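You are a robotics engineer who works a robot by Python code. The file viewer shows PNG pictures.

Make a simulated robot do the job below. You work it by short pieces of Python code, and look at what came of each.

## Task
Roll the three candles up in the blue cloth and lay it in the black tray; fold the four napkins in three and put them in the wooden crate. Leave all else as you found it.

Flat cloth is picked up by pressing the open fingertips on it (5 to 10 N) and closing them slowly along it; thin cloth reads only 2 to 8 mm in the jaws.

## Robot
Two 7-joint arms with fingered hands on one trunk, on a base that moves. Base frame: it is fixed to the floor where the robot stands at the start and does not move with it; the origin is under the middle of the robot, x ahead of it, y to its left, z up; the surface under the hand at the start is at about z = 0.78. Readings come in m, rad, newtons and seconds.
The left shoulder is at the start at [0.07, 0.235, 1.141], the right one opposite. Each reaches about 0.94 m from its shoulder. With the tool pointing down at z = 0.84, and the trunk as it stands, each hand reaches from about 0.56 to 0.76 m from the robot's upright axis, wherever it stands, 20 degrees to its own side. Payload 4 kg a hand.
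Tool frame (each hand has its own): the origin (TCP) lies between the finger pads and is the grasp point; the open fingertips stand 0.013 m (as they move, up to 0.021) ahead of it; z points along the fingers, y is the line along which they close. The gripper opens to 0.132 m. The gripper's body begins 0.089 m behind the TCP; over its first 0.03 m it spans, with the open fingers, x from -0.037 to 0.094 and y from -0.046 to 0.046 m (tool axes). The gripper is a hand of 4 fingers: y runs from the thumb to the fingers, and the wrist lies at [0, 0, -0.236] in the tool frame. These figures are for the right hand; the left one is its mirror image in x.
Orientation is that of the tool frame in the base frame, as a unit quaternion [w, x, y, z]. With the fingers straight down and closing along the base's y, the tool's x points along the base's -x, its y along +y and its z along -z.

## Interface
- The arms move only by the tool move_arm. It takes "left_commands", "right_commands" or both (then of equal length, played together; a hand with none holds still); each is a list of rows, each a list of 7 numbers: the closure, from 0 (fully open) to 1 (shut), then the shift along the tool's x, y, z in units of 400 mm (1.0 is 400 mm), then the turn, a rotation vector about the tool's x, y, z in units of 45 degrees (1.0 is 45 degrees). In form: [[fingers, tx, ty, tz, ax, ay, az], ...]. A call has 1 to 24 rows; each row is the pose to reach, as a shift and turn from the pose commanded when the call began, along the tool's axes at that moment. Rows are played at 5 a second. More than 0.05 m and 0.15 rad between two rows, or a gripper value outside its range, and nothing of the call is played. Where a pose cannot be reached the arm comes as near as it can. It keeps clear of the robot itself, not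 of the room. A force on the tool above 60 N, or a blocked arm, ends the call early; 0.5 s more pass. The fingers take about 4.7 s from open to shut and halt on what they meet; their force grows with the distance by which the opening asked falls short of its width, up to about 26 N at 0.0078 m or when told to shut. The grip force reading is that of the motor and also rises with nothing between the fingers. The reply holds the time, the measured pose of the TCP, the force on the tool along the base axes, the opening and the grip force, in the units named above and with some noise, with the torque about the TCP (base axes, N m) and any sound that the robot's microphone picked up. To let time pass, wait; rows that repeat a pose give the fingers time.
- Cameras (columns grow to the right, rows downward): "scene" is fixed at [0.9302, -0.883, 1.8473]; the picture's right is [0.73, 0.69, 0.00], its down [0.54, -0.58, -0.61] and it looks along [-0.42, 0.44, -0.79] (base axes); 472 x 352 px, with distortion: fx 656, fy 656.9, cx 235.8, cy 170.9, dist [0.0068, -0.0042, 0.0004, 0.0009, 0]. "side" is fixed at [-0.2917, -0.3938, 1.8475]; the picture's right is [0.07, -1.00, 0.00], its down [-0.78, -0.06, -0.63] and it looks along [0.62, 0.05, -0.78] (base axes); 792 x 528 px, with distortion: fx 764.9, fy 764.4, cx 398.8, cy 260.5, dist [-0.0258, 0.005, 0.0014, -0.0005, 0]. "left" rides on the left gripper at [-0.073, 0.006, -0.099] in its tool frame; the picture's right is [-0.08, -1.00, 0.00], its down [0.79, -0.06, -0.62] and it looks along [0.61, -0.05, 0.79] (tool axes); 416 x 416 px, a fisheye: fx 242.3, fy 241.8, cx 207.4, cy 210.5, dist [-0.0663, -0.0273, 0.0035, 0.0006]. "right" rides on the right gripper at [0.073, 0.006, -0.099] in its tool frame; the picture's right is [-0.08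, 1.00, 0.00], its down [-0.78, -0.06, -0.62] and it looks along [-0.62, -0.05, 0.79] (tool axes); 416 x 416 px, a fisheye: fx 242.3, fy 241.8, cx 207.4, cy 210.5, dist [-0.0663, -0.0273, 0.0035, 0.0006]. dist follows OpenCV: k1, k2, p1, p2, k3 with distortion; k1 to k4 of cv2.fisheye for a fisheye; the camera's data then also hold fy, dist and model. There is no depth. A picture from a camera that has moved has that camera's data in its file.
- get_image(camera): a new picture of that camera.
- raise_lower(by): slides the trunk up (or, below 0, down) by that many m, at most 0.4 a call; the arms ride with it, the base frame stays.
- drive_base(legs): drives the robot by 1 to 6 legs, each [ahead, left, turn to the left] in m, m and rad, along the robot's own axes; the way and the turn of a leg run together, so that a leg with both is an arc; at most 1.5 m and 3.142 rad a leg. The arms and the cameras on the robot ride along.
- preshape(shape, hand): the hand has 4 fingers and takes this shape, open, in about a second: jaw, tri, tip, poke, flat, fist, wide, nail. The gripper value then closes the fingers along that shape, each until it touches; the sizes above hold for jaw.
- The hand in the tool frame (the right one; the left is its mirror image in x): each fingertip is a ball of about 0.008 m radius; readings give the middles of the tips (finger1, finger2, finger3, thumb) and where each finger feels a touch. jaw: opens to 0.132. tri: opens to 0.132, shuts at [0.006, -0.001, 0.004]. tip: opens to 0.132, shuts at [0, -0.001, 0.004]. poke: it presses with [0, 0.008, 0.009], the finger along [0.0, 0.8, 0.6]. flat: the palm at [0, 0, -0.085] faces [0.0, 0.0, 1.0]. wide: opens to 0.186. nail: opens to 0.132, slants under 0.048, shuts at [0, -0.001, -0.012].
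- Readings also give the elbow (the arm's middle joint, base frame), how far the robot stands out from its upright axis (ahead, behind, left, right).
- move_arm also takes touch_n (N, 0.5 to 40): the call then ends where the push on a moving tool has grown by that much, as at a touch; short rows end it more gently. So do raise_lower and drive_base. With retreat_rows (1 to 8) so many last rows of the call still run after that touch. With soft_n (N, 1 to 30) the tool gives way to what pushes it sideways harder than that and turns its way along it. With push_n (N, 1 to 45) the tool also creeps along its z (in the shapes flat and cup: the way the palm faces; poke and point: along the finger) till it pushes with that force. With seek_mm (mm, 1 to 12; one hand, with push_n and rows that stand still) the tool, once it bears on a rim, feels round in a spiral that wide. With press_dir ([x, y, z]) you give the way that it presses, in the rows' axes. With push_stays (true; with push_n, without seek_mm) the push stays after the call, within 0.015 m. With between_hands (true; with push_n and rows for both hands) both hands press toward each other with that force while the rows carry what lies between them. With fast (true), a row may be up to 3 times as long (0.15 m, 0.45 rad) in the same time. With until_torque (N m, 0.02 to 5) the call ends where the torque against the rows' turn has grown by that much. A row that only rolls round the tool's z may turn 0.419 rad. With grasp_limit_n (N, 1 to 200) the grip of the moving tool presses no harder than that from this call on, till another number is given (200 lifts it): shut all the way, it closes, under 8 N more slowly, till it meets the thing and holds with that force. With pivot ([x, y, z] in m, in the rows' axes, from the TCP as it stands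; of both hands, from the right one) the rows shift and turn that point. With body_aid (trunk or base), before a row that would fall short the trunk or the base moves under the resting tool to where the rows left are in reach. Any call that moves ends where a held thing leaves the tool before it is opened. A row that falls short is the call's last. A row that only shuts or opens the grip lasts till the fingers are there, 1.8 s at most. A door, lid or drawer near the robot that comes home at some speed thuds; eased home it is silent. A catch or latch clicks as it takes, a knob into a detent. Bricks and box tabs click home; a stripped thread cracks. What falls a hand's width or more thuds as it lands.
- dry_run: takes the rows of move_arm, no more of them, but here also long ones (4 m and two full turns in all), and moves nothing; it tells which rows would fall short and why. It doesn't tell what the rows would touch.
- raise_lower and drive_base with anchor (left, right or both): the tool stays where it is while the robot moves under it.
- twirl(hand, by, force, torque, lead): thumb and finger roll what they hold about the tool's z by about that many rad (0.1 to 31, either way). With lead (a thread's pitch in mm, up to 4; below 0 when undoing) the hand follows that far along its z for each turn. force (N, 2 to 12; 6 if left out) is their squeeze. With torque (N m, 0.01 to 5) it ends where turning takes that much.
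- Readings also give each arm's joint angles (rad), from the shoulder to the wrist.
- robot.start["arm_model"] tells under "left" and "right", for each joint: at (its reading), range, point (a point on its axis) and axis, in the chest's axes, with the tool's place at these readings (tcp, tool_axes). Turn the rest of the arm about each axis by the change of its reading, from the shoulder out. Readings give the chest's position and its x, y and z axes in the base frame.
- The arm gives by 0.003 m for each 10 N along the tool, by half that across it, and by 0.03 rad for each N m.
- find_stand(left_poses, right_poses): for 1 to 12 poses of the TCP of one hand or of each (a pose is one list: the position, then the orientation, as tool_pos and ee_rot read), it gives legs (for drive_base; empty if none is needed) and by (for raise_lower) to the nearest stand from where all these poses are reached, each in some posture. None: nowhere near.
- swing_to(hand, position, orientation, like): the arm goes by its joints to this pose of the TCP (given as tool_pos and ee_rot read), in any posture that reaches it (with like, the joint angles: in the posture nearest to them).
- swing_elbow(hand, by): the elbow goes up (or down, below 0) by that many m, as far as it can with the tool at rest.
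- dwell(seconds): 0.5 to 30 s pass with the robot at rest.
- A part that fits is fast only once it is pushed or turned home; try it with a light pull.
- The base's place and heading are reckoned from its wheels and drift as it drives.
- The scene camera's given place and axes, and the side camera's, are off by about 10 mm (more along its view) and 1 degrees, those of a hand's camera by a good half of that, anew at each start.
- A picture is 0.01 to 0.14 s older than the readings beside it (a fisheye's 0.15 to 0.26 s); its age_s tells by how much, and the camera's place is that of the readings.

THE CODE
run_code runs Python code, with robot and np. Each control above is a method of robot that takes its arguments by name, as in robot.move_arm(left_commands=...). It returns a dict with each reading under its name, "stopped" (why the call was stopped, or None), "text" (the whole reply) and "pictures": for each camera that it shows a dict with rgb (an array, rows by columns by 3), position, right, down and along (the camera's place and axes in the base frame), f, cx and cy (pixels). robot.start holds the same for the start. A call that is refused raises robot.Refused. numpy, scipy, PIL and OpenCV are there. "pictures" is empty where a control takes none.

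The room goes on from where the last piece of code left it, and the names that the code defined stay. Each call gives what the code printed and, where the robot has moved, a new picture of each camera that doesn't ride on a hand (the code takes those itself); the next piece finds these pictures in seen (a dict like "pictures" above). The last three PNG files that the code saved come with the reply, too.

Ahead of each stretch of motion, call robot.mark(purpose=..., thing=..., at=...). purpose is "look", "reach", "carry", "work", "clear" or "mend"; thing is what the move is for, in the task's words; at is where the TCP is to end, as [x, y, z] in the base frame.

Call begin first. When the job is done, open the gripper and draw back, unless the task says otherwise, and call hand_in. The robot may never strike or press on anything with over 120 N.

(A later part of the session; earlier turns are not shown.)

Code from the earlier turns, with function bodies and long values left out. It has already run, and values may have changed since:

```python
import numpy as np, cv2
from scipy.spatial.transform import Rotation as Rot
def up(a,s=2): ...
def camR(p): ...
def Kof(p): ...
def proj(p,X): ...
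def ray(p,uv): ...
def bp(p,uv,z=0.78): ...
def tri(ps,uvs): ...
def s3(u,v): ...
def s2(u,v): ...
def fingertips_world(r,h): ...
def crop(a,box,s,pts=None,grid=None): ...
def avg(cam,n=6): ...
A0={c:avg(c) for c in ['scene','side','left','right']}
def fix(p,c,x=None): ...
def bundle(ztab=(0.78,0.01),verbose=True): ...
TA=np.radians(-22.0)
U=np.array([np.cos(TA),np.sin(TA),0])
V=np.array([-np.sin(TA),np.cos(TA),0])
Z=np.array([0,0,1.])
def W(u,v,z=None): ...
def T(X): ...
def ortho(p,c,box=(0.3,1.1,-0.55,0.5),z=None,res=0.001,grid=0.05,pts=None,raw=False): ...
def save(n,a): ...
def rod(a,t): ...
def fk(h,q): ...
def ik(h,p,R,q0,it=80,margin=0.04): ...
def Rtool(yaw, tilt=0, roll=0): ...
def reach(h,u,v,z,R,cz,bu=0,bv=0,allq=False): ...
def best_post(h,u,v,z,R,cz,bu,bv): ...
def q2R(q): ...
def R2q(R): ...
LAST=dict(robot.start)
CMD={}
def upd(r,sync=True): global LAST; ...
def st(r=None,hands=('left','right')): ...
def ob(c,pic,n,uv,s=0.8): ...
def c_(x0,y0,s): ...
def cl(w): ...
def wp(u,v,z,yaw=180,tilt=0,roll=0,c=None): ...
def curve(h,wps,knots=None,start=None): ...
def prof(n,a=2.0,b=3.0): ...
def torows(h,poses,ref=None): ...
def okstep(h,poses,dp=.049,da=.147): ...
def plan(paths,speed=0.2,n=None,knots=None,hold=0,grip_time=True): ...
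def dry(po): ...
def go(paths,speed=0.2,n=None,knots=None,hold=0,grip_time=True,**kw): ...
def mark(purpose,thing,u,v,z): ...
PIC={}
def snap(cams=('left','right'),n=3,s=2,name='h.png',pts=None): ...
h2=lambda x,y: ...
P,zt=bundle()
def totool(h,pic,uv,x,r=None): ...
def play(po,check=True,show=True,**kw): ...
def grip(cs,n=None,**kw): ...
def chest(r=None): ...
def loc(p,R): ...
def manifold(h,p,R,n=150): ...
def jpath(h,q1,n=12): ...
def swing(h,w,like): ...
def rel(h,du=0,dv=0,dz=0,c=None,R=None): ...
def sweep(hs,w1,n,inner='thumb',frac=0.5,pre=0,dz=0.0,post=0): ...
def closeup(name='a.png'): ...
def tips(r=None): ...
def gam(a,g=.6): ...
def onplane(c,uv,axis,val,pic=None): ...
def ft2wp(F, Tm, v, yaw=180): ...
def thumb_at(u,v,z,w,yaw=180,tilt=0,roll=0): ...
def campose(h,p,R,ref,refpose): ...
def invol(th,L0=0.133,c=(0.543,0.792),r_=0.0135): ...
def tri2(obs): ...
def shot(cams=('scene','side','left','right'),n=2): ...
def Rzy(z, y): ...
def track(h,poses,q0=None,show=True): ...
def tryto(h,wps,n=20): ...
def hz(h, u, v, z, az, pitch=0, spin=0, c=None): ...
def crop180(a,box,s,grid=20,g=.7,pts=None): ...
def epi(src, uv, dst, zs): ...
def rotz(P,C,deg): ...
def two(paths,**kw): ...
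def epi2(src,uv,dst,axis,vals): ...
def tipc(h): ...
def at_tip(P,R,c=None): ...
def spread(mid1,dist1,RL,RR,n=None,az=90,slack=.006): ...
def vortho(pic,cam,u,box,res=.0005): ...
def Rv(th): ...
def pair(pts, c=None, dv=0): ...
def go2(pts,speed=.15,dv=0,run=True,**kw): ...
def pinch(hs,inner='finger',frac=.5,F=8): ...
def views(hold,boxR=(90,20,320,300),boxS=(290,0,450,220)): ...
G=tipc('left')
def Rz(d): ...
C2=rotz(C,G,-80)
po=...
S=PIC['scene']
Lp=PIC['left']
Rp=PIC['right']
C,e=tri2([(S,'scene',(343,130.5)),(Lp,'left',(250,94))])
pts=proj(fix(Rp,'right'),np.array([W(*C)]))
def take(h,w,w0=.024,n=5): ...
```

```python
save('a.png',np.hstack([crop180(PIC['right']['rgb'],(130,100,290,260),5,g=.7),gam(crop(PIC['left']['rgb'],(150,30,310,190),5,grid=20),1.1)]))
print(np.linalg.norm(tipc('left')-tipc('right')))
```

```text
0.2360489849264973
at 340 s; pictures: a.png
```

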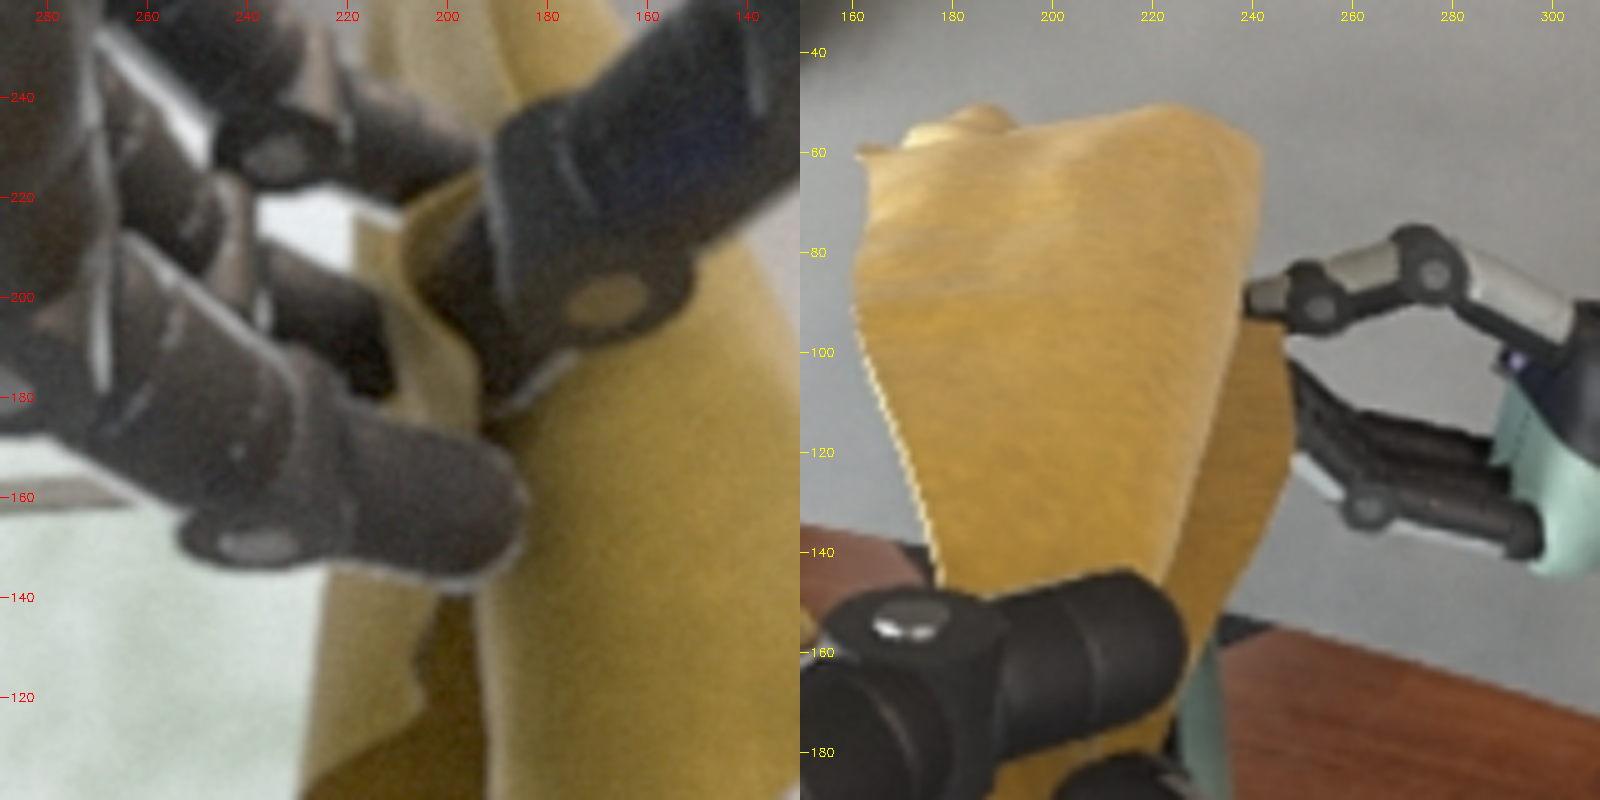

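```python
shot(('scene','side'),n=8)
save('a.png',np.vstack([crop(PIC['side']['rgb'],(440,145,660,295),6,grid=20)]))
save('b.png',np.vstack([crop(A0['side']['rgb'],(440,145,660,295),6,grid=20)]))
save('c.png',crop(PIC['scene']['rgb'],(120,272,350,352),6,grid=20))
print({k:np.round(T(np.array(v)),3).tolist() if np.shape(v)==(3,) else v for k,v in P.items()})
```

```text
{'butt1': [0.454, -0.495, 0.808], 'butt2': [0.503, -0.494, 0.808], 'butt3': [0.556, -0.492, 0.808], 'crateNL': [0.772, -0.14, 0.841], 'farL': [0.7, 0.108, 0.784], 'farR': [0.701, -0.152, 0.784], 'nearL': [0.401, 0.111, 0.784], 'nearR': [0.401, -0.149, 0.784], 'tabNL': [0.363, 0.409, 0.782], 'tabNR': [0.373, -0.502, 0.782], 'trayFL': [0.725, -0.172, 0.805], 'trayFR': [0.714, -0.476, 0.804], 'trayNL': [0.62, -0.167, 0.802], 'trayNR': [0.607, -0.471, 0.806], 'wick1': [0.449, -0.293, 0.808], 'wick2': [0.499, -0.291, 0.807], 'wick3': [0.551, -0.29, 0.807]}
at 340 s; pictures: a.png, b.png, c.png
```

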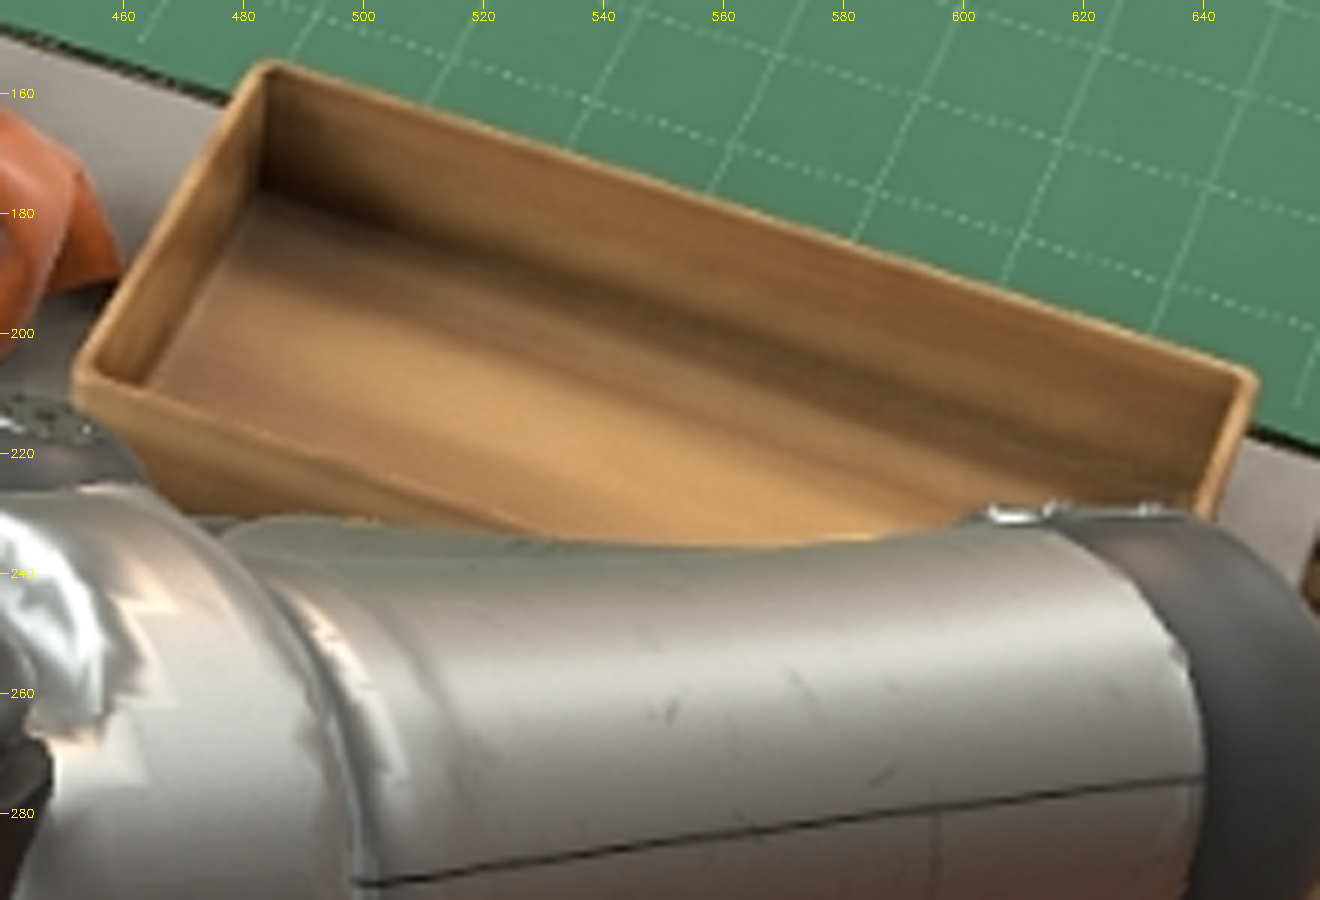

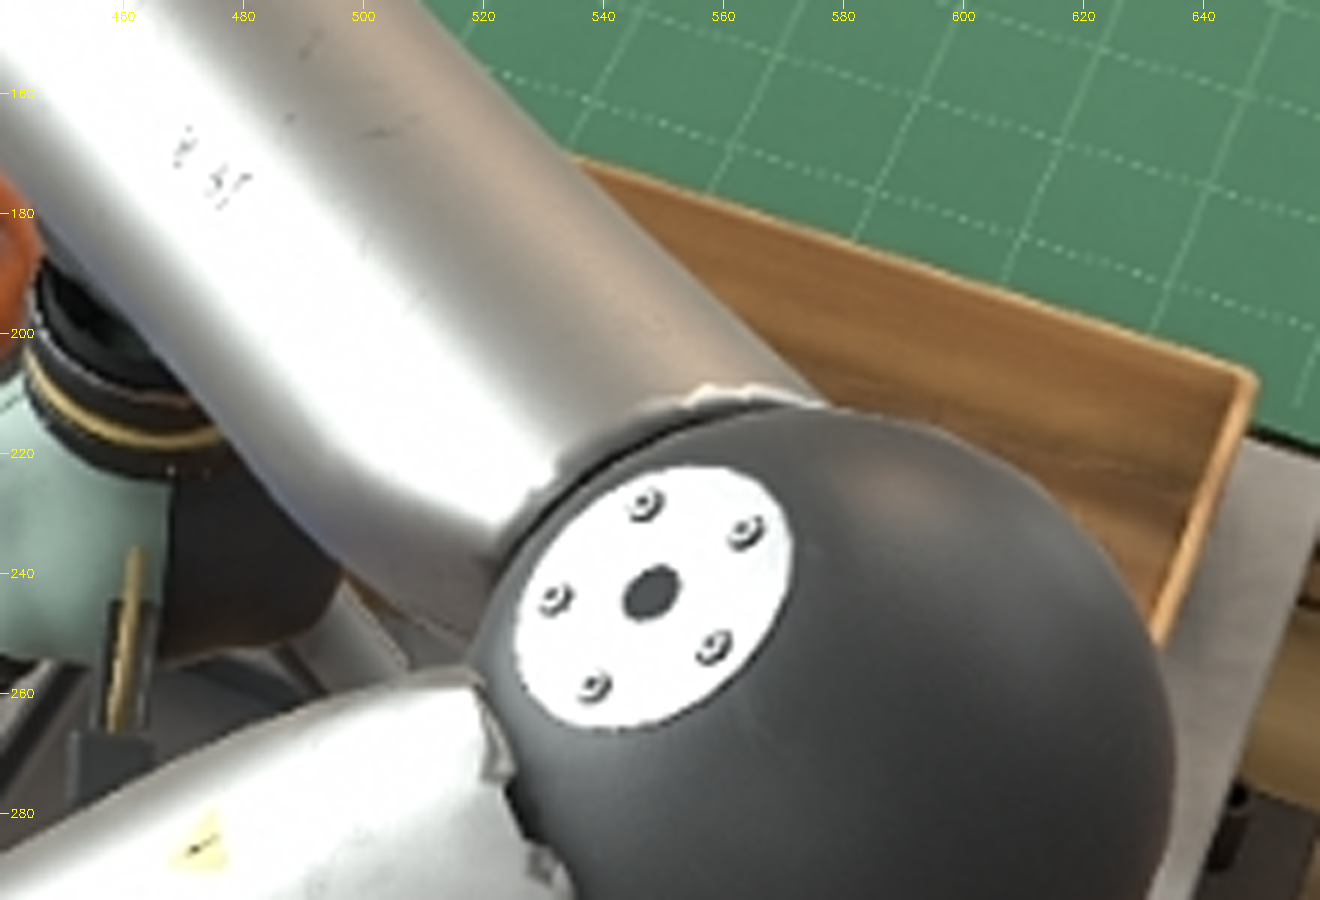

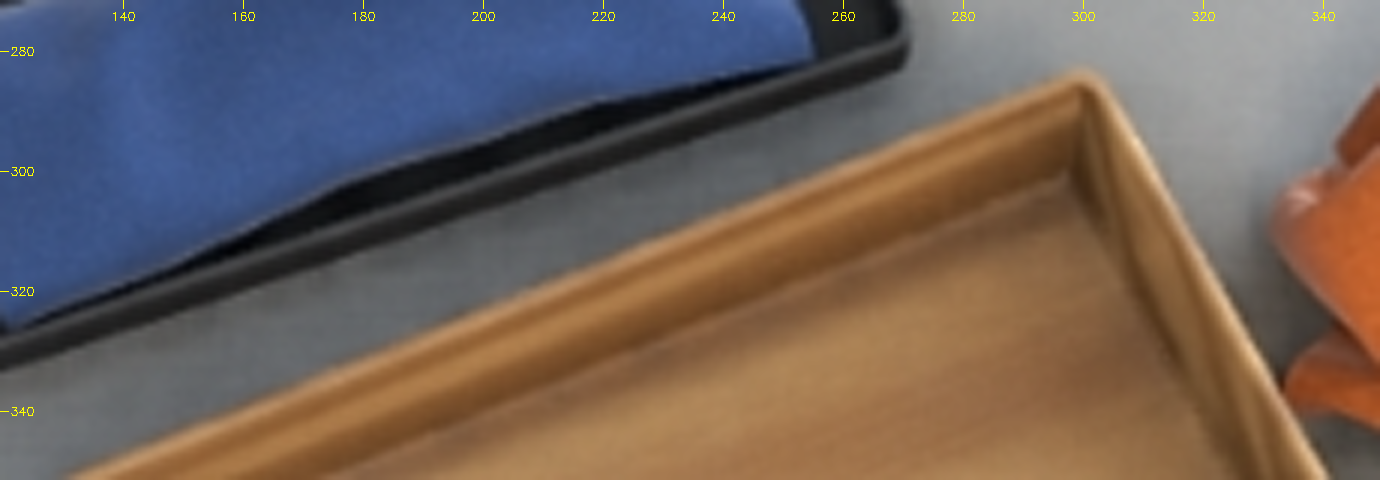

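```python
print('NL inner',tri2([(PIC['scene'],'scene',(300,285.5)),(PIC['side'],'side',(454.5,206.3))]))
print('floor NL',onplane('scene',np.array([[297.5,300.5]]),'u',0.777).round(4))
print(onplane('side',np.array([[454.5,206.3],[484.7,156.5],[646.5,208],[632.5,250]]),'z',0.84).round(4))
print('floor FL',onplane('side',np.array([[483,176.5]]),'z',0.784).round(4))
print(onplane('scene',np.array([[300,285.5],[135,352],[338,351]]),'z',0.84).round(4))
print(LAST['text'].split('\n')[-6:])
def reach_test(bu,bv,dz,poses):
    # emulate a base shift: move targets the opposite way
    b=T(np.r_[LAST['robot x, y, heading'][:2],0]) if 'robot x, y, heading' in LAST else None
    out=[]
    for h in poses:
        q=np.array([1.5,.5,-2.1,1.3,-1.0,.2,-.4]); worst=0
        for p,R,c in poses[h]:
            q,e=ik(h,*loc(p-bu*U-bv*V-dz*Z,R),q); worst=max(worst,e)
        out.append((h,round(worst,4),q.round(2).tolist()))
    return out
print([k for k in LAST if 'robot' in k or 'chest' in k])
for du,dv,dz,tl in [(0,0,0,25),(0,0,-.1,25),(0,0,-.1,35),(.05,0,-.1,25),(.05,-.1,0,10),(.05,-.1,-.1,10),(.05,-.15,-.1,0),(.05,-.15,0,10),(0,-.15,0,20)]:
    ps={'left':[at_tip((u,-0.183,z),Rv(tl)@Rtool(180,0,0)) for u,z in [(0.82,1.05),(0.90,0.96),(0.81,0.88),(0.885,0.83)]],
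        'right':[at_tip((u,-0.42,z),Rv(tl)@Rtool(180,0,0)) for u,z in [(0.82,1.05),(0.90,0.96),(0.81,0.88),(0.885,0.83)]]}
    print(du,dv,dz,tl,reach_test(du,dv,dz,ps))
```

```text
NL inner (array([ 0.7754, -0.1442,  0.8443]), [0.0009, 0.0009])
floor NL [[ 0.777  -0.1451  0.79  ]]
[[ 0.7794 -0.1418  0.84  ]
 [ 0.9265 -0.1407  0.84  ]
 [ 0.9327 -0.4571  0.84  ]
 [ 0.8229 -0.4612  0.84  ]]
floor FL [[ 0.9291 -0.1412  0.784 ]]
[[ 0.7737 -0.1438  0.84  ]
 [ 0.7767 -0.438   0.84  ]
 [ 0.9006 -0.1396  0.84  ]]
["right joints allow a turn about the tool's z of: [4.363, -2.793]", 'trunk travel left (down, up): [-0.807, 0.133]', 'robot x, y, heading: [0.114, -0.1031, -0.381]', 'stands out: [0.58, 0.29, 0.44, 0.5]', 'chest position: [0.1171, -0.1017, 1.3268]', 'chest axes: [[0.9276, -0.3736, -0.0034], [0.3736, 0.9276, 0.0001], [0.0031, -0.0014, 1.0]]']
['robot x, y, heading', 'chest position', 'chest axes']
0 0 0 25 [('left', np.float64(0.0562), [0.94, -0.36, -0.63, 0.41, -0.12, -1.06, -2.27]), ('right', np.float64(0.0001), [1.45, 0.58, -2.2, 0.95, -0.54, 0.07, -1.0])]
0 0 -0.1 25 [('left', np.float64(0.0864), [1.12, -0.36, -0.72, 0.43, -0.54, -1.12, -1.87]), ('right', np.float64(0.0001), [1.66, 0.69, -2.17, 1.15, -0.72, 0.04, -0.99])]
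0 0 -0.1 35 [('left', np.float64(0.0003), [1.29, -0.36, -1.47, 0.44, -0.86, -0.66, -1.08]), ('right', np.float64(0.0003), [1.65, 0.8, -2.18, 1.34, -0.53, -0.16, -0.99])]
0.05 0 -0.1 25 [('left', np.float64(0.0003), [1.1, -0.29, -0.91, 0.65, -0.93, -1.11, -1.37]), ('right', np.float64(0.0003), [1.71, 0.82, -2.18, 1.41, -0.72, -0.08, -0.95])]
0.05 -0.1 0 10 [('left', np.float64(0.0071), [1.38, -0.36, -2.53, 0.41, -0.82, 0.51, -0.41]), ('right', np.float64(0.0002), [1.49, 0.4, -2.18, 0.95, -0.84, 0.18, -0.87])]
0.05 -0.1 -0.1 10 [('left', np.float64(0.0003), [1.52, -0.3, -2.06, 0.44, -1.18, 0.27, -0.73]), ('right', np.float64(0.0001), [1.68, 0.48, -2.14, 1.14, -1.0, 0.18, -0.84])]
0.05 -0.15 -0.1 0 [('left', np.float64(0.0221), [1.6, -0.28, -2.53, 0.52, -0.96, 0.82, -0.51]), ('right', np.float64(0.0001), [1.61, 0.2, -2.16, 0.72, -1.19, 0.45, -0.97])]
0.05 -0.15 0 10 [('left', np.float64(0.0), [1.37, -0.23, -2.22, 0.44, -0.98, 0.3, -0.68]), ('right', np.float64(0.0002), [1.48, 0.32, -2.17, 0.95, -0.87, 0.16, -0.8])]
0 -0.15 0 20 [('left', np.float64(0.0001), [1.3, -0.28, -2.28, 0.28, -0.84, 0.24, -0.7]), ('right', np.float64(0.0002), [1.45, 0.31, -2.17, 0.9, -0.72, 0.05, -0.82])]
at 340 s; pictures: none, as the robot has not moved
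```

```python
bx,by,bh=LAST['robot x, y, heading']; B0=T(np.array([bx,by,0])); print(B0,np.degrees(bh-TA))
def emu(bu,bv,ang,dz,poses,show=True):
    bx,by,bh=LAST['robot x, y, heading']; b0=np.array([bx,by,0]); b1=W(bu,bv,0); Rr=Rz(-(ang-np.degrees(bh-TA)))
    out=[]
    for h in poses:
        q=np.array([1.5,.5,-2.1,1.3,-1.0,.2,-.4]); worst=0; ms=[]
        for p,R,c in poses[h]:
            q,e=ik(h,*loc(b0+Rr@(p-b1)-dz*Z,Rr@R),q); worst=max(worst,e); ms.append(q)
        ms=np.array(ms); out.append((h,round(float(worst),4),'minJ2 %.2f minJ4 %.2f minJ5 %.2f'%(ms[:,1].min(),ms[:,3].min(),ms[:,4].min())))
    return out
for bu,bv,ang in [(.19,-.15,-10),(.19,-.15,-5),(.18,-.18,-8),(.19,-.2,-5),(.17,-.16,-12),(.19,-.12,-14)]:
  for tl in (10,18):
    zs=[(0.90,1.12),(0.90,1.05),(0.80,0.97),(0.925,0.88),(0.83,0.83)]
    ps={'left':[at_tip((u,-0.184,z),Rv(tl)@Rtool(180,0,0)) for u,z in zs],'right':[at_tip((u,-0.42,z),Rv(tl)@Rtool(180,0,0)) for u,z in zs]}
    print(bu,bv,ang,tl,emu(bu,bv,ang,0,ps))
```

```text
[ 0.1443209 -0.0528875  0.       ] 0.17030800551563388
0.19 -0.15 -10 10 [('left', 0.0003, 'minJ2 -0.15 minJ4 0.39 minJ5 -1.34'), ('right', 0.0326, 'minJ2 -0.18 minJ4 0.07 minJ5 -1.22')]
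0.19 -0.15 -10 18 [('left', 0.0001, 'minJ2 0.03 minJ4 0.82 minJ5 -1.27'), ('right', 0.0003, 'minJ2 0.08 minJ4 0.63 minJ5 -1.12')]
0.19 -0.15 -5 10 [('left', 0.0283, 'minJ2 -0.36 minJ4 0.07 minJ5 -1.33'), ('right', 0.0003, 'minJ2 0.03 minJ4 0.37 minJ5 -1.23')]
0.19 -0.15 -5 18 [('left', 0.0002, 'minJ2 -0.16 minJ4 0.58 minJ5 -1.26'), ('right', 0.0001, 'minJ2 0.27 minJ4 0.84 minJ5 -1.13')]
0.18 -0.18 -8 10 [('left', 0.0001, 'minJ2 -0.20 minJ4 0.28 minJ5 -1.32'), ('right', 0.032, 'minJ2 -0.18 minJ4 0.07 minJ5 -1.23')]
0.18 -0.18 -8 18 [('left', 0.0001, 'minJ2 0.03 minJ4 0.78 minJ5 -1.26'), ('right', 0.0001, 'minJ2 0.06 minJ4 0.61 minJ5 -1.13')]
0.19 -0.2 -5 10 [('left', 0.0003, 'minJ2 -0.19 minJ4 0.34 minJ5 -1.32'), ('right', 0.0003, 'minJ2 -0.05 minJ4 0.35 minJ5 -1.24')]
0.19 -0.2 -5 18 [('left', 0.0001, 'minJ2 0.02 minJ4 0.81 minJ5 -1.25'), ('right', 0.0001, 'minJ2 0.18 minJ4 0.84 minJ5 -1.15')]
0.17 -0.16 -12 10 [('left', 0.0001, 'minJ2 -0.15 minJ4 0.29 minJ5 -1.33'), ('right', 0.044, 'minJ2 -0.19 minJ4 0.07 minJ5 -1.13')]
0.17 -0.16 -12 18 [('left', 0.0001, 'minJ2 0.07 minJ4 0.78 minJ5 -1.27'), ('right', 0.0037, 'minJ2 -0.14 minJ4 0.32 minJ5 -1.11')]
0.19 -0.12 -14 10 [('left', 0.0002, 'minJ2 -0.08 minJ4 0.49 minJ5 -1.35'), ('right', 0.0329, 'minJ2 -0.18 minJ4 0.07 minJ5 -1.22')]
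0.19 -0.12 -14 18 [('left', 0.0001, 'minJ2 0.07 minJ4 0.85 minJ5 -1.29'), ('right', 0.0002, 'minJ2 -0.10 minJ4 0.29 minJ5 -1.10')]
at 340 s; pictures: none, as the robot has not moved
```

```python
mark('work','yellow napkin',0.66,0.09,1.135)
po=spread((0.66,-0.03,1.135),0.235,Rv(8)@Rtool(186,0,0),Rv(8)@Rtool(186,0,0),az=96); print(len(po['left']),dry(po))
for h in po: track(h,po[h])
r=play(po)
shot(n=1); snap(n=1)
save('b.png',np.hstack([gam(crop(PIC['scene']['rgb'],(240,40,440,260),4,grid=20),.8),gam(crop(PIC['side']['rgb'],(250,40,450,260),4,grid=20),1)]))
```

```text
13 True
left err 0.0001 margin 0.26 q [ 2.25  0.51 -2.05  2.   -1.2   0.34 -0.03] elb [0.47 0.33 1.51]
right err 0.0 margin 0.4 q [ 2.29  0.36 -2.15  1.88 -1.07  0.41 -0.21] elb [ 0.48 -0.38  1.54]
rows 13
t 343.5 stopped None {}
  left T [0.6458, 0.0881, 1.1375] y [-0.98, -0.11, -0.14] z [0.14, 0.0, -0.99] F [-0.8, 0.0, -0.2] w 0.0 gf 6.8 elb [0.47, 0.34, 1.52] q [2.26, 0.52, -2.05, 2.02, -1.19, 0.34, -0.02]
  right T [0.6717, -0.1458, 1.1388] y [-0.98, -0.11, -0.14] z [0.14, -0.0, -0.99] F [0.2, 0.3, 0.1] w 0.0 gf 7.1 elb [0.47, -0.38, 1.54] q [2.31, 0.34, -2.16, 1.89, -1.05, 0.42, -0.18]
at 345 s; pictures: scene, side, h.png, b.png
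```

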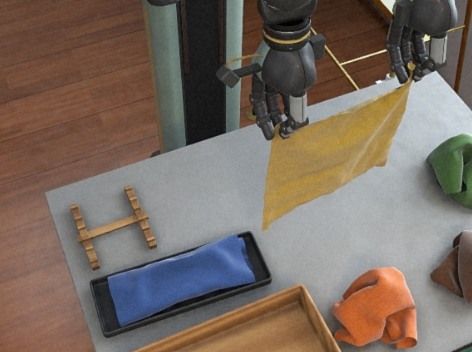

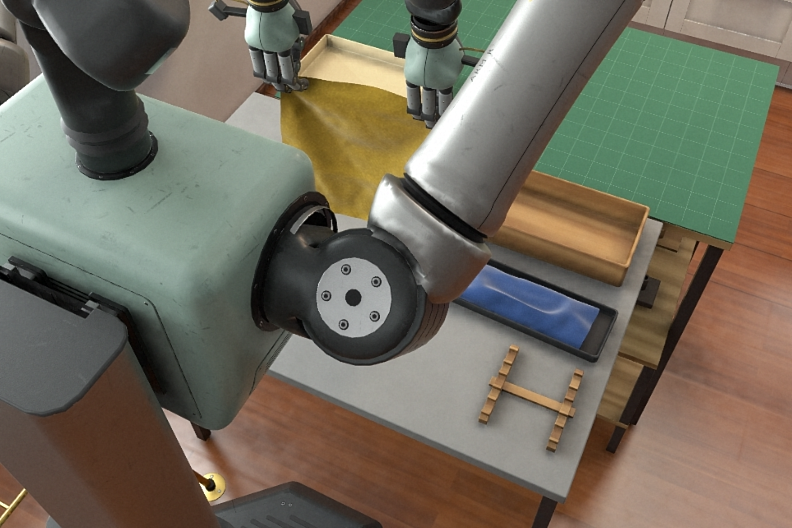

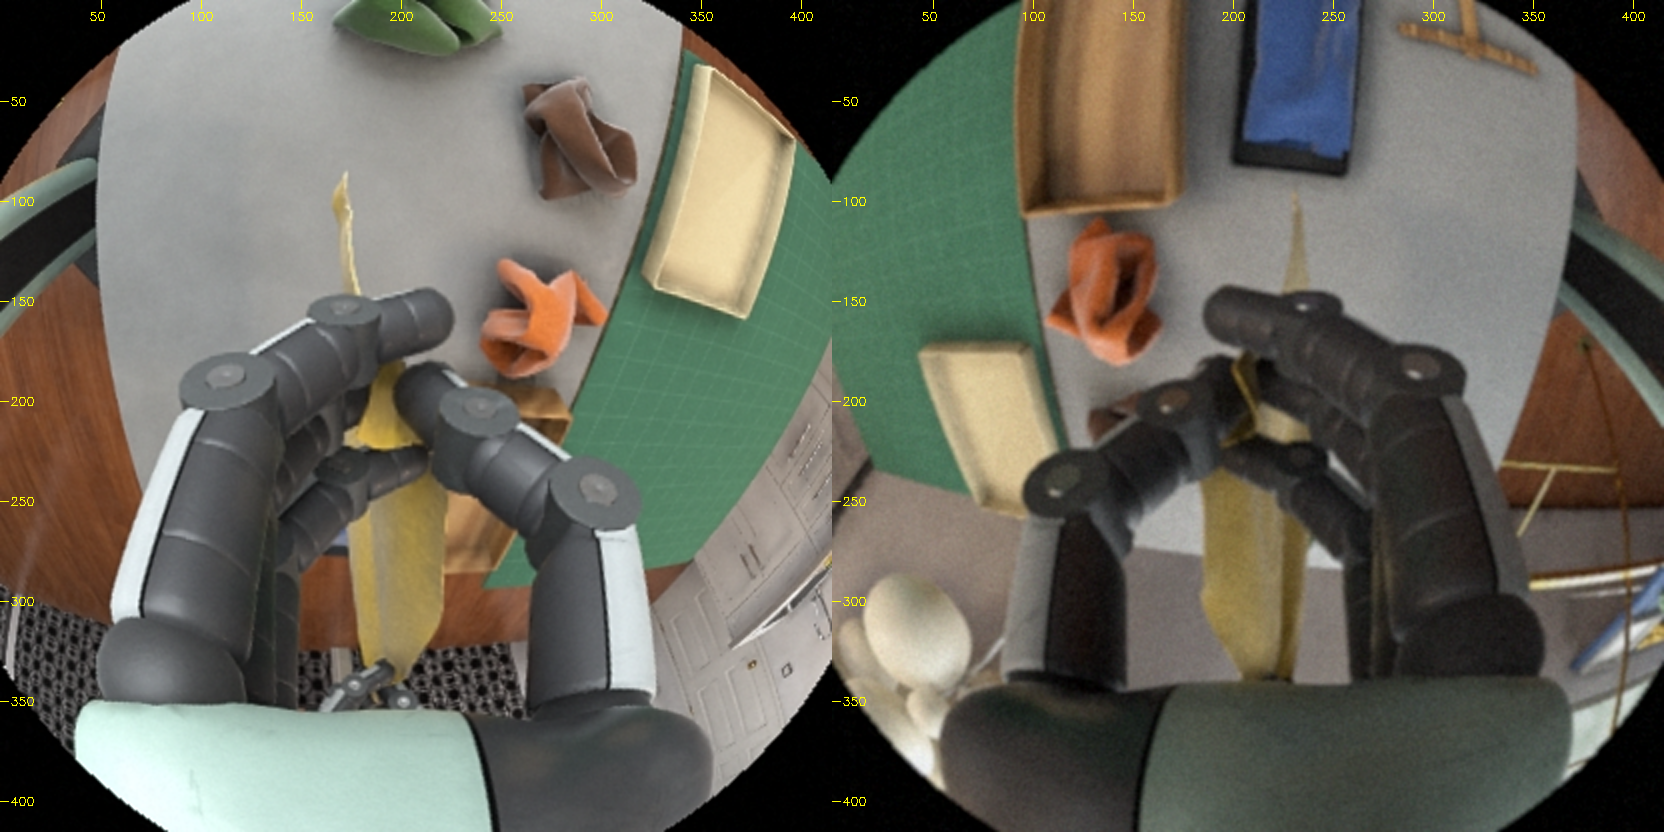

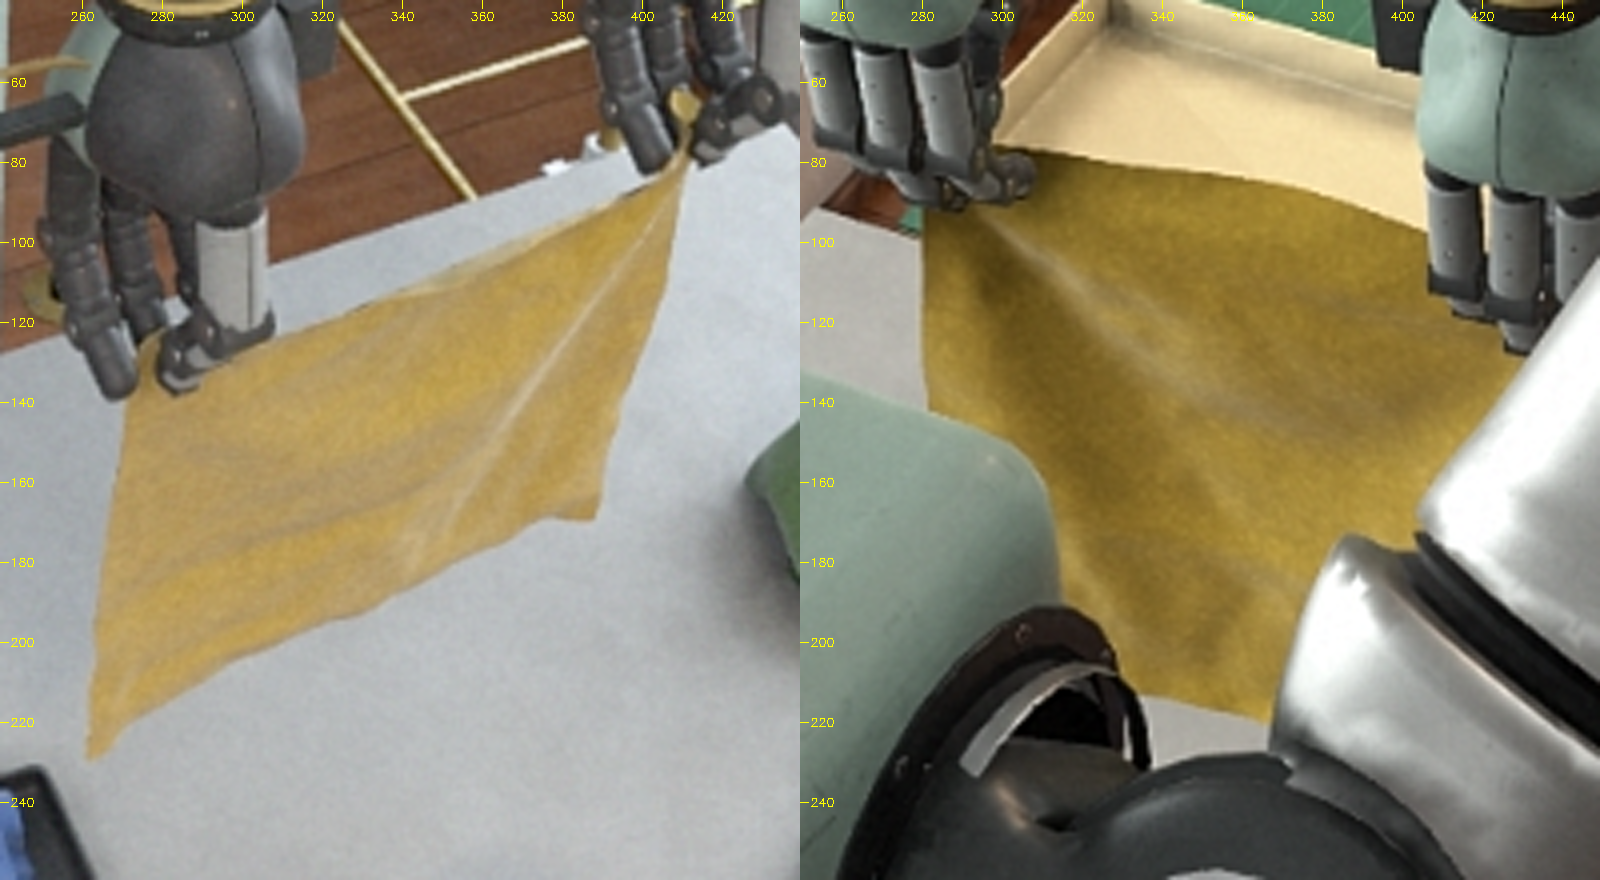

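```python
mark('carry','yellow napkin',0.70,-0.21,1.135)
r=robot.drive_base(legs=[[0.0476,-0.1247,np.radians(-6.2)]]); upd(r); st(r)
bx,by,bh=r['robot x, y, heading']; print(T(np.array([bx,by,0])),np.degrees(bh-TA))
shot(n=1); shot(n=3)
S=PIC['scene']; Sd=PIC['side']
F=np.vstack([fingertips_world(LAST,'left'),fingertips_world(LAST,'right')])
save('b.png',np.hstack([gam(crop(S['rgb'],(150,90,390,330),4,proj(fix(S,'scene'),F),grid=20),.8),gam(crop(Sd['rgb'],(340,60,580,300),4,proj(fix(Sd,'side'),F),grid=20),1)]))
CR=np.array([W(*p) for p in [(0.776,-0.143,.843),(0.927,-0.141,.843),(0.932,-0.458,.843),(0.779,-0.462,.843)]])
TR=np.array([P[k] for k in ('trayNL','trayFL','trayFR','trayNR')])
snap(n=2,pts=np.vstack([CR,TR]))
```

```text
t 346.9 stopped None {}
  left T [0.6991, -0.0983, 1.1377] y [-0.99, 0.0, -0.14] z [0.14, -0.01, -0.99] F [-0.9, -0.2, -0.2] w 0.0 gf 7.4 elb [0.55, 0.17, 1.52] q [2.26, 0.52, -2.05, 2.02, -1.2, 0.33, -0.01]
  right T [0.6993, -0.3335, 1.1379] y [-0.99, 0.0, -0.14] z [0.14, -0.02, -0.99] F [0.1, 0.4, 0.5] w 0.0 gf 7.2 elb [0.48, -0.54, 1.54] q [2.31, 0.34, -2.16, 1.89, -1.05, 0.42, -0.18]
[ 0.18595536 -0.17649131  0.        ] -6.2468192999495855
at 349 s; pictures: scene, side, b.png, h.png
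```

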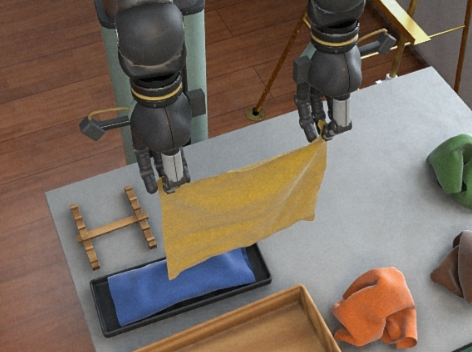

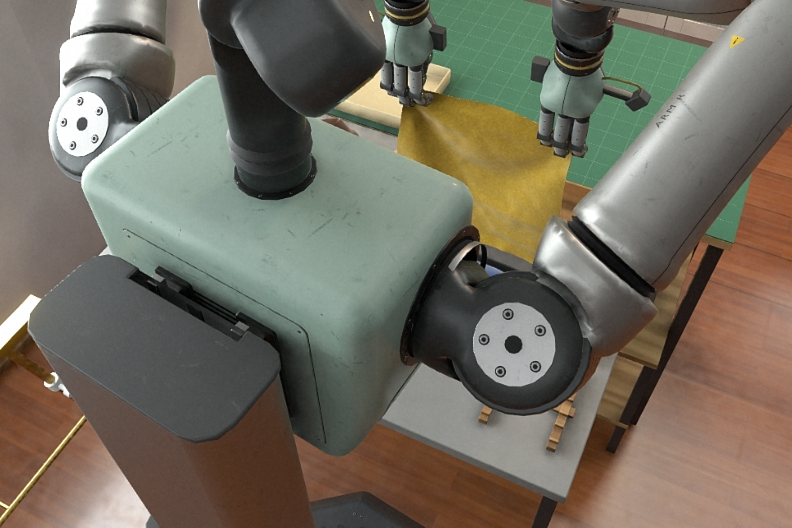

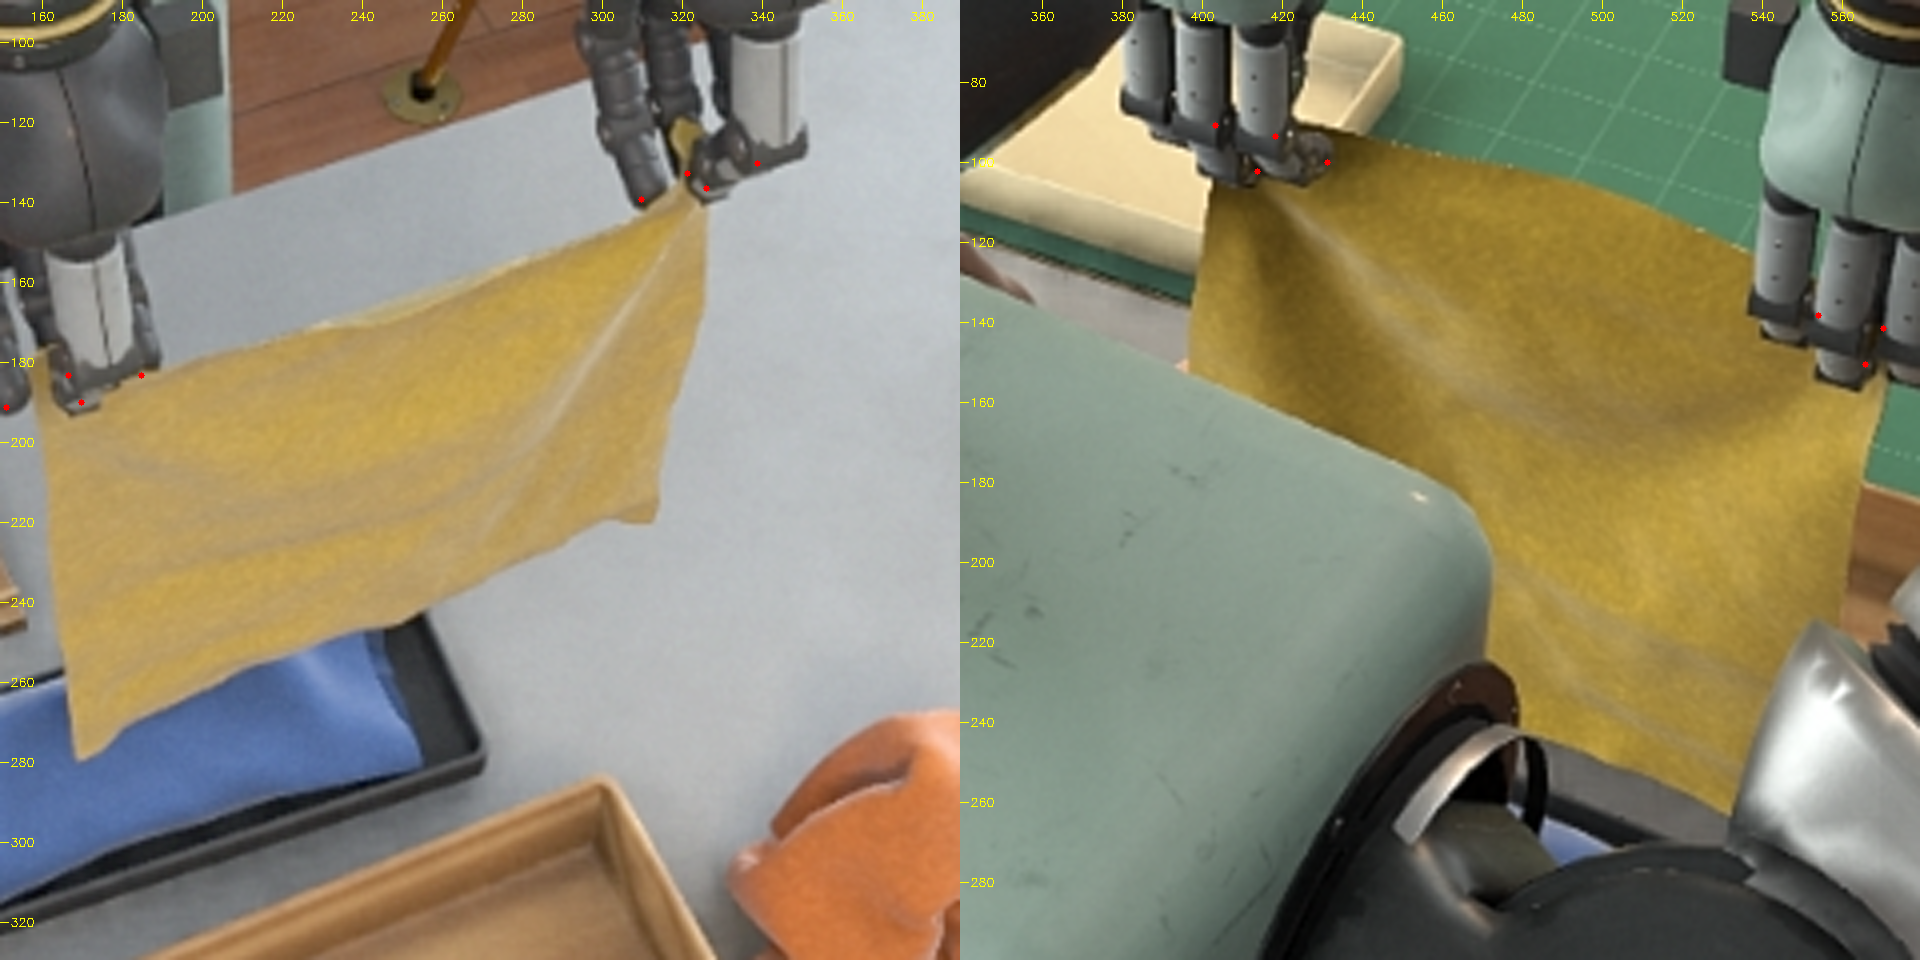

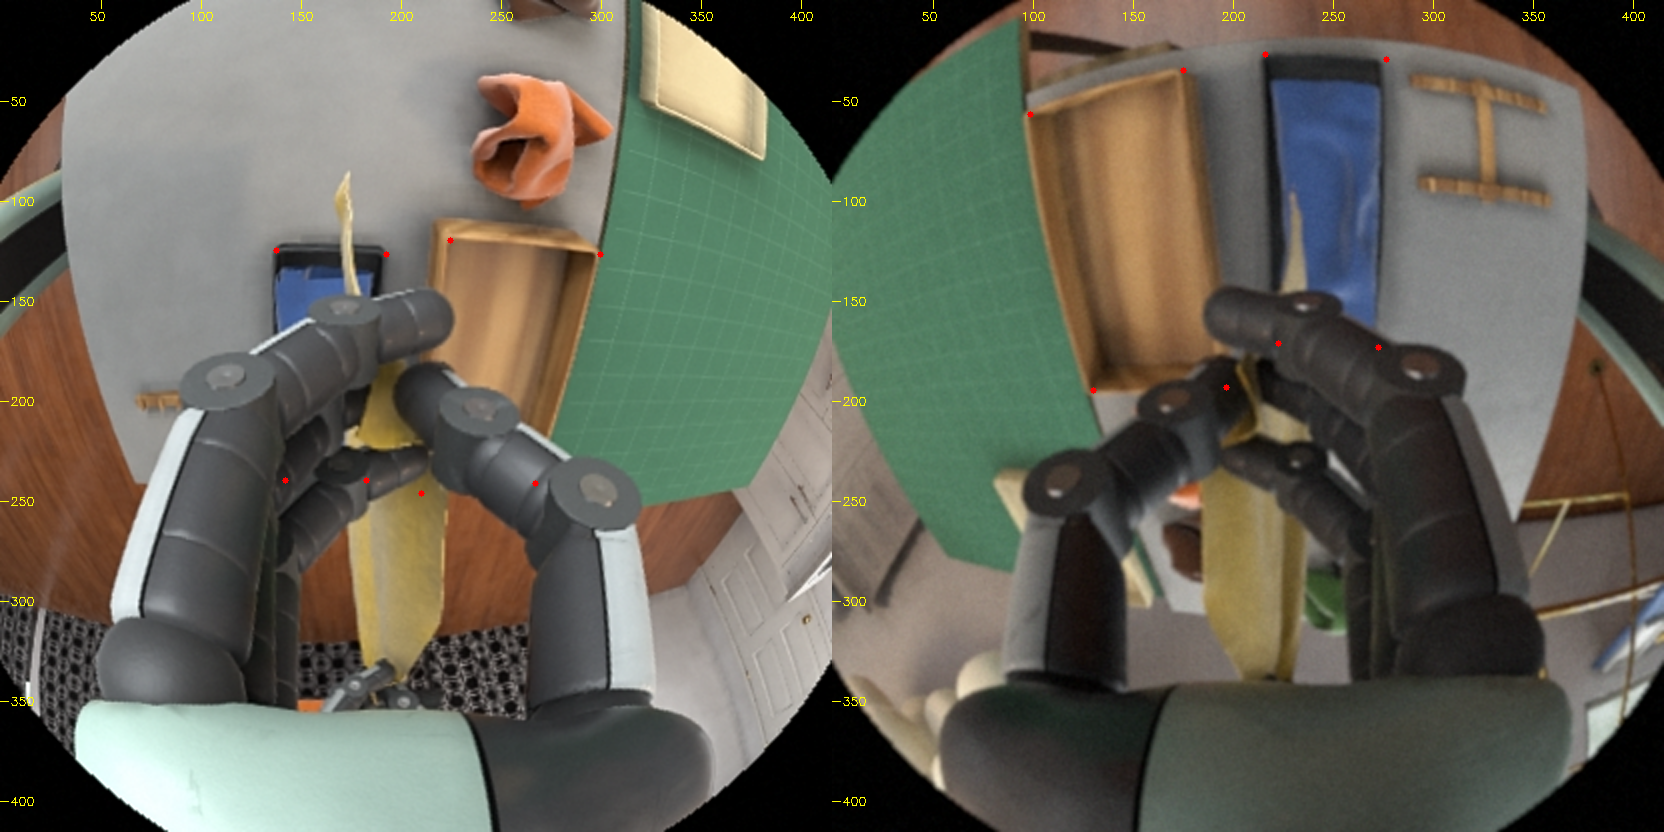

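```python
shot(n=3)
S=PIC['scene']; Lp=PIC['left']; Rp=PIC['right']; Sd=PIC['side']
print('BL',tri2([(S,'scene',(313,220)),(Lp,'left',(172.5,85))]),'BR',tri2([(S,'scene',(169,279.5)),(Rp,'right',(230,95))]))
print(tipc('left'),tipc('right'))
save('a.png',np.hstack([vortho(S,'scene',0.70,(-0.39,-0.04,0.82,1.18)),vortho(Sd,'side',0.70,(-0.39,-0.04,0.82,1.18))]))
```

```text
BL (array([ 0.6831, -0.0768,  0.8752]), [0.0004, 0.0004]) BR (array([ 0.6968, -0.3473,  0.8789]), [0.0023, 0.0023])
[ 0.6998157  -0.0983131   1.13274942] [ 0.69994899 -0.33362925  1.13294807]
at 349 s; pictures: a.png
```

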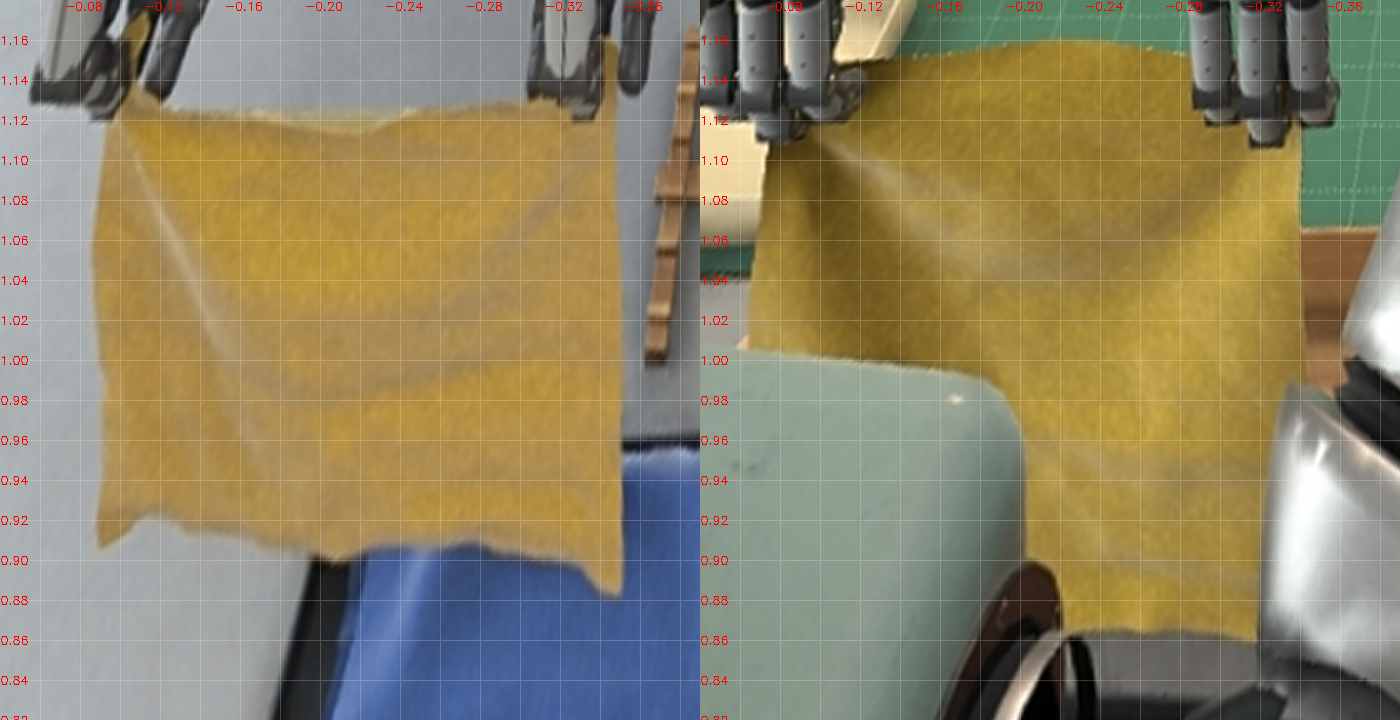

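```python
SP={'left':-0.182,'right':-0.422}
HOLDR={'left':Rtool(180,0,0),'right':Rtool(180,0,0)}
mark('work','yellow napkin',0.912,-0.302,0.972)
path=[(0.79,1.135,14),(0.828,1.115,18),(0.83,1.07,18),(0.836,1.04,18),(0.872,1.005,18),(0.912,0.972,18)]
go2(path,run=False)
r=go2(path[:3],speed=.12,show=False)
r=go2(path[3:],speed=.08)
def ends(name='a.png'):
    shot(('left','right'),n=1); shot(n=2)
    save(name,np.hstack([gam(crop(PIC['left']['rgb'],(80,20,320,260),4,grid=20),.9),gam(crop(PIC['right']['rgb'],(95,20,335,260),4,grid=20),.7)]))
ends()
```

```text
13 True
left err 0.0002 margin 0.27 q [ 1.79  0.04 -2.29  1.08 -0.9   0.22 -0.31] elb [0.62 0.   1.38]
right err 0.0002 margin 0.16 q [ 1.82  0.2  -2.41  1.1  -0.73  0.31 -0.62] elb [ 0.56 -0.51  1.39]
rows 11
t 354.7 stopped None {}
  left T [0.9109, -0.1809, 0.9772] y [-0.95, 0.0, -0.31] z [0.31, -0.0, -0.95] F [-1.0, 0.3, -0.8] w 0.0 gf 7.3 elb [0.62, 0.01, 1.38] q [1.78, 0.07, -2.23, 1.1, -0.95, 0.17, -0.34]
  right T [0.911, -0.4206, 0.9772] y [-0.95, -0.0, -0.31] z [0.31, -0.0, -0.95] F [0.3, 0.0, 0.5] w 0.0 gf 6.8 elb [0.56, -0.52, 1.37] q [1.74, 0.26, -2.18, 1.07, -0.9, 0.18, -0.77]
at 355 s; pictures: scene, side, a.png
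```

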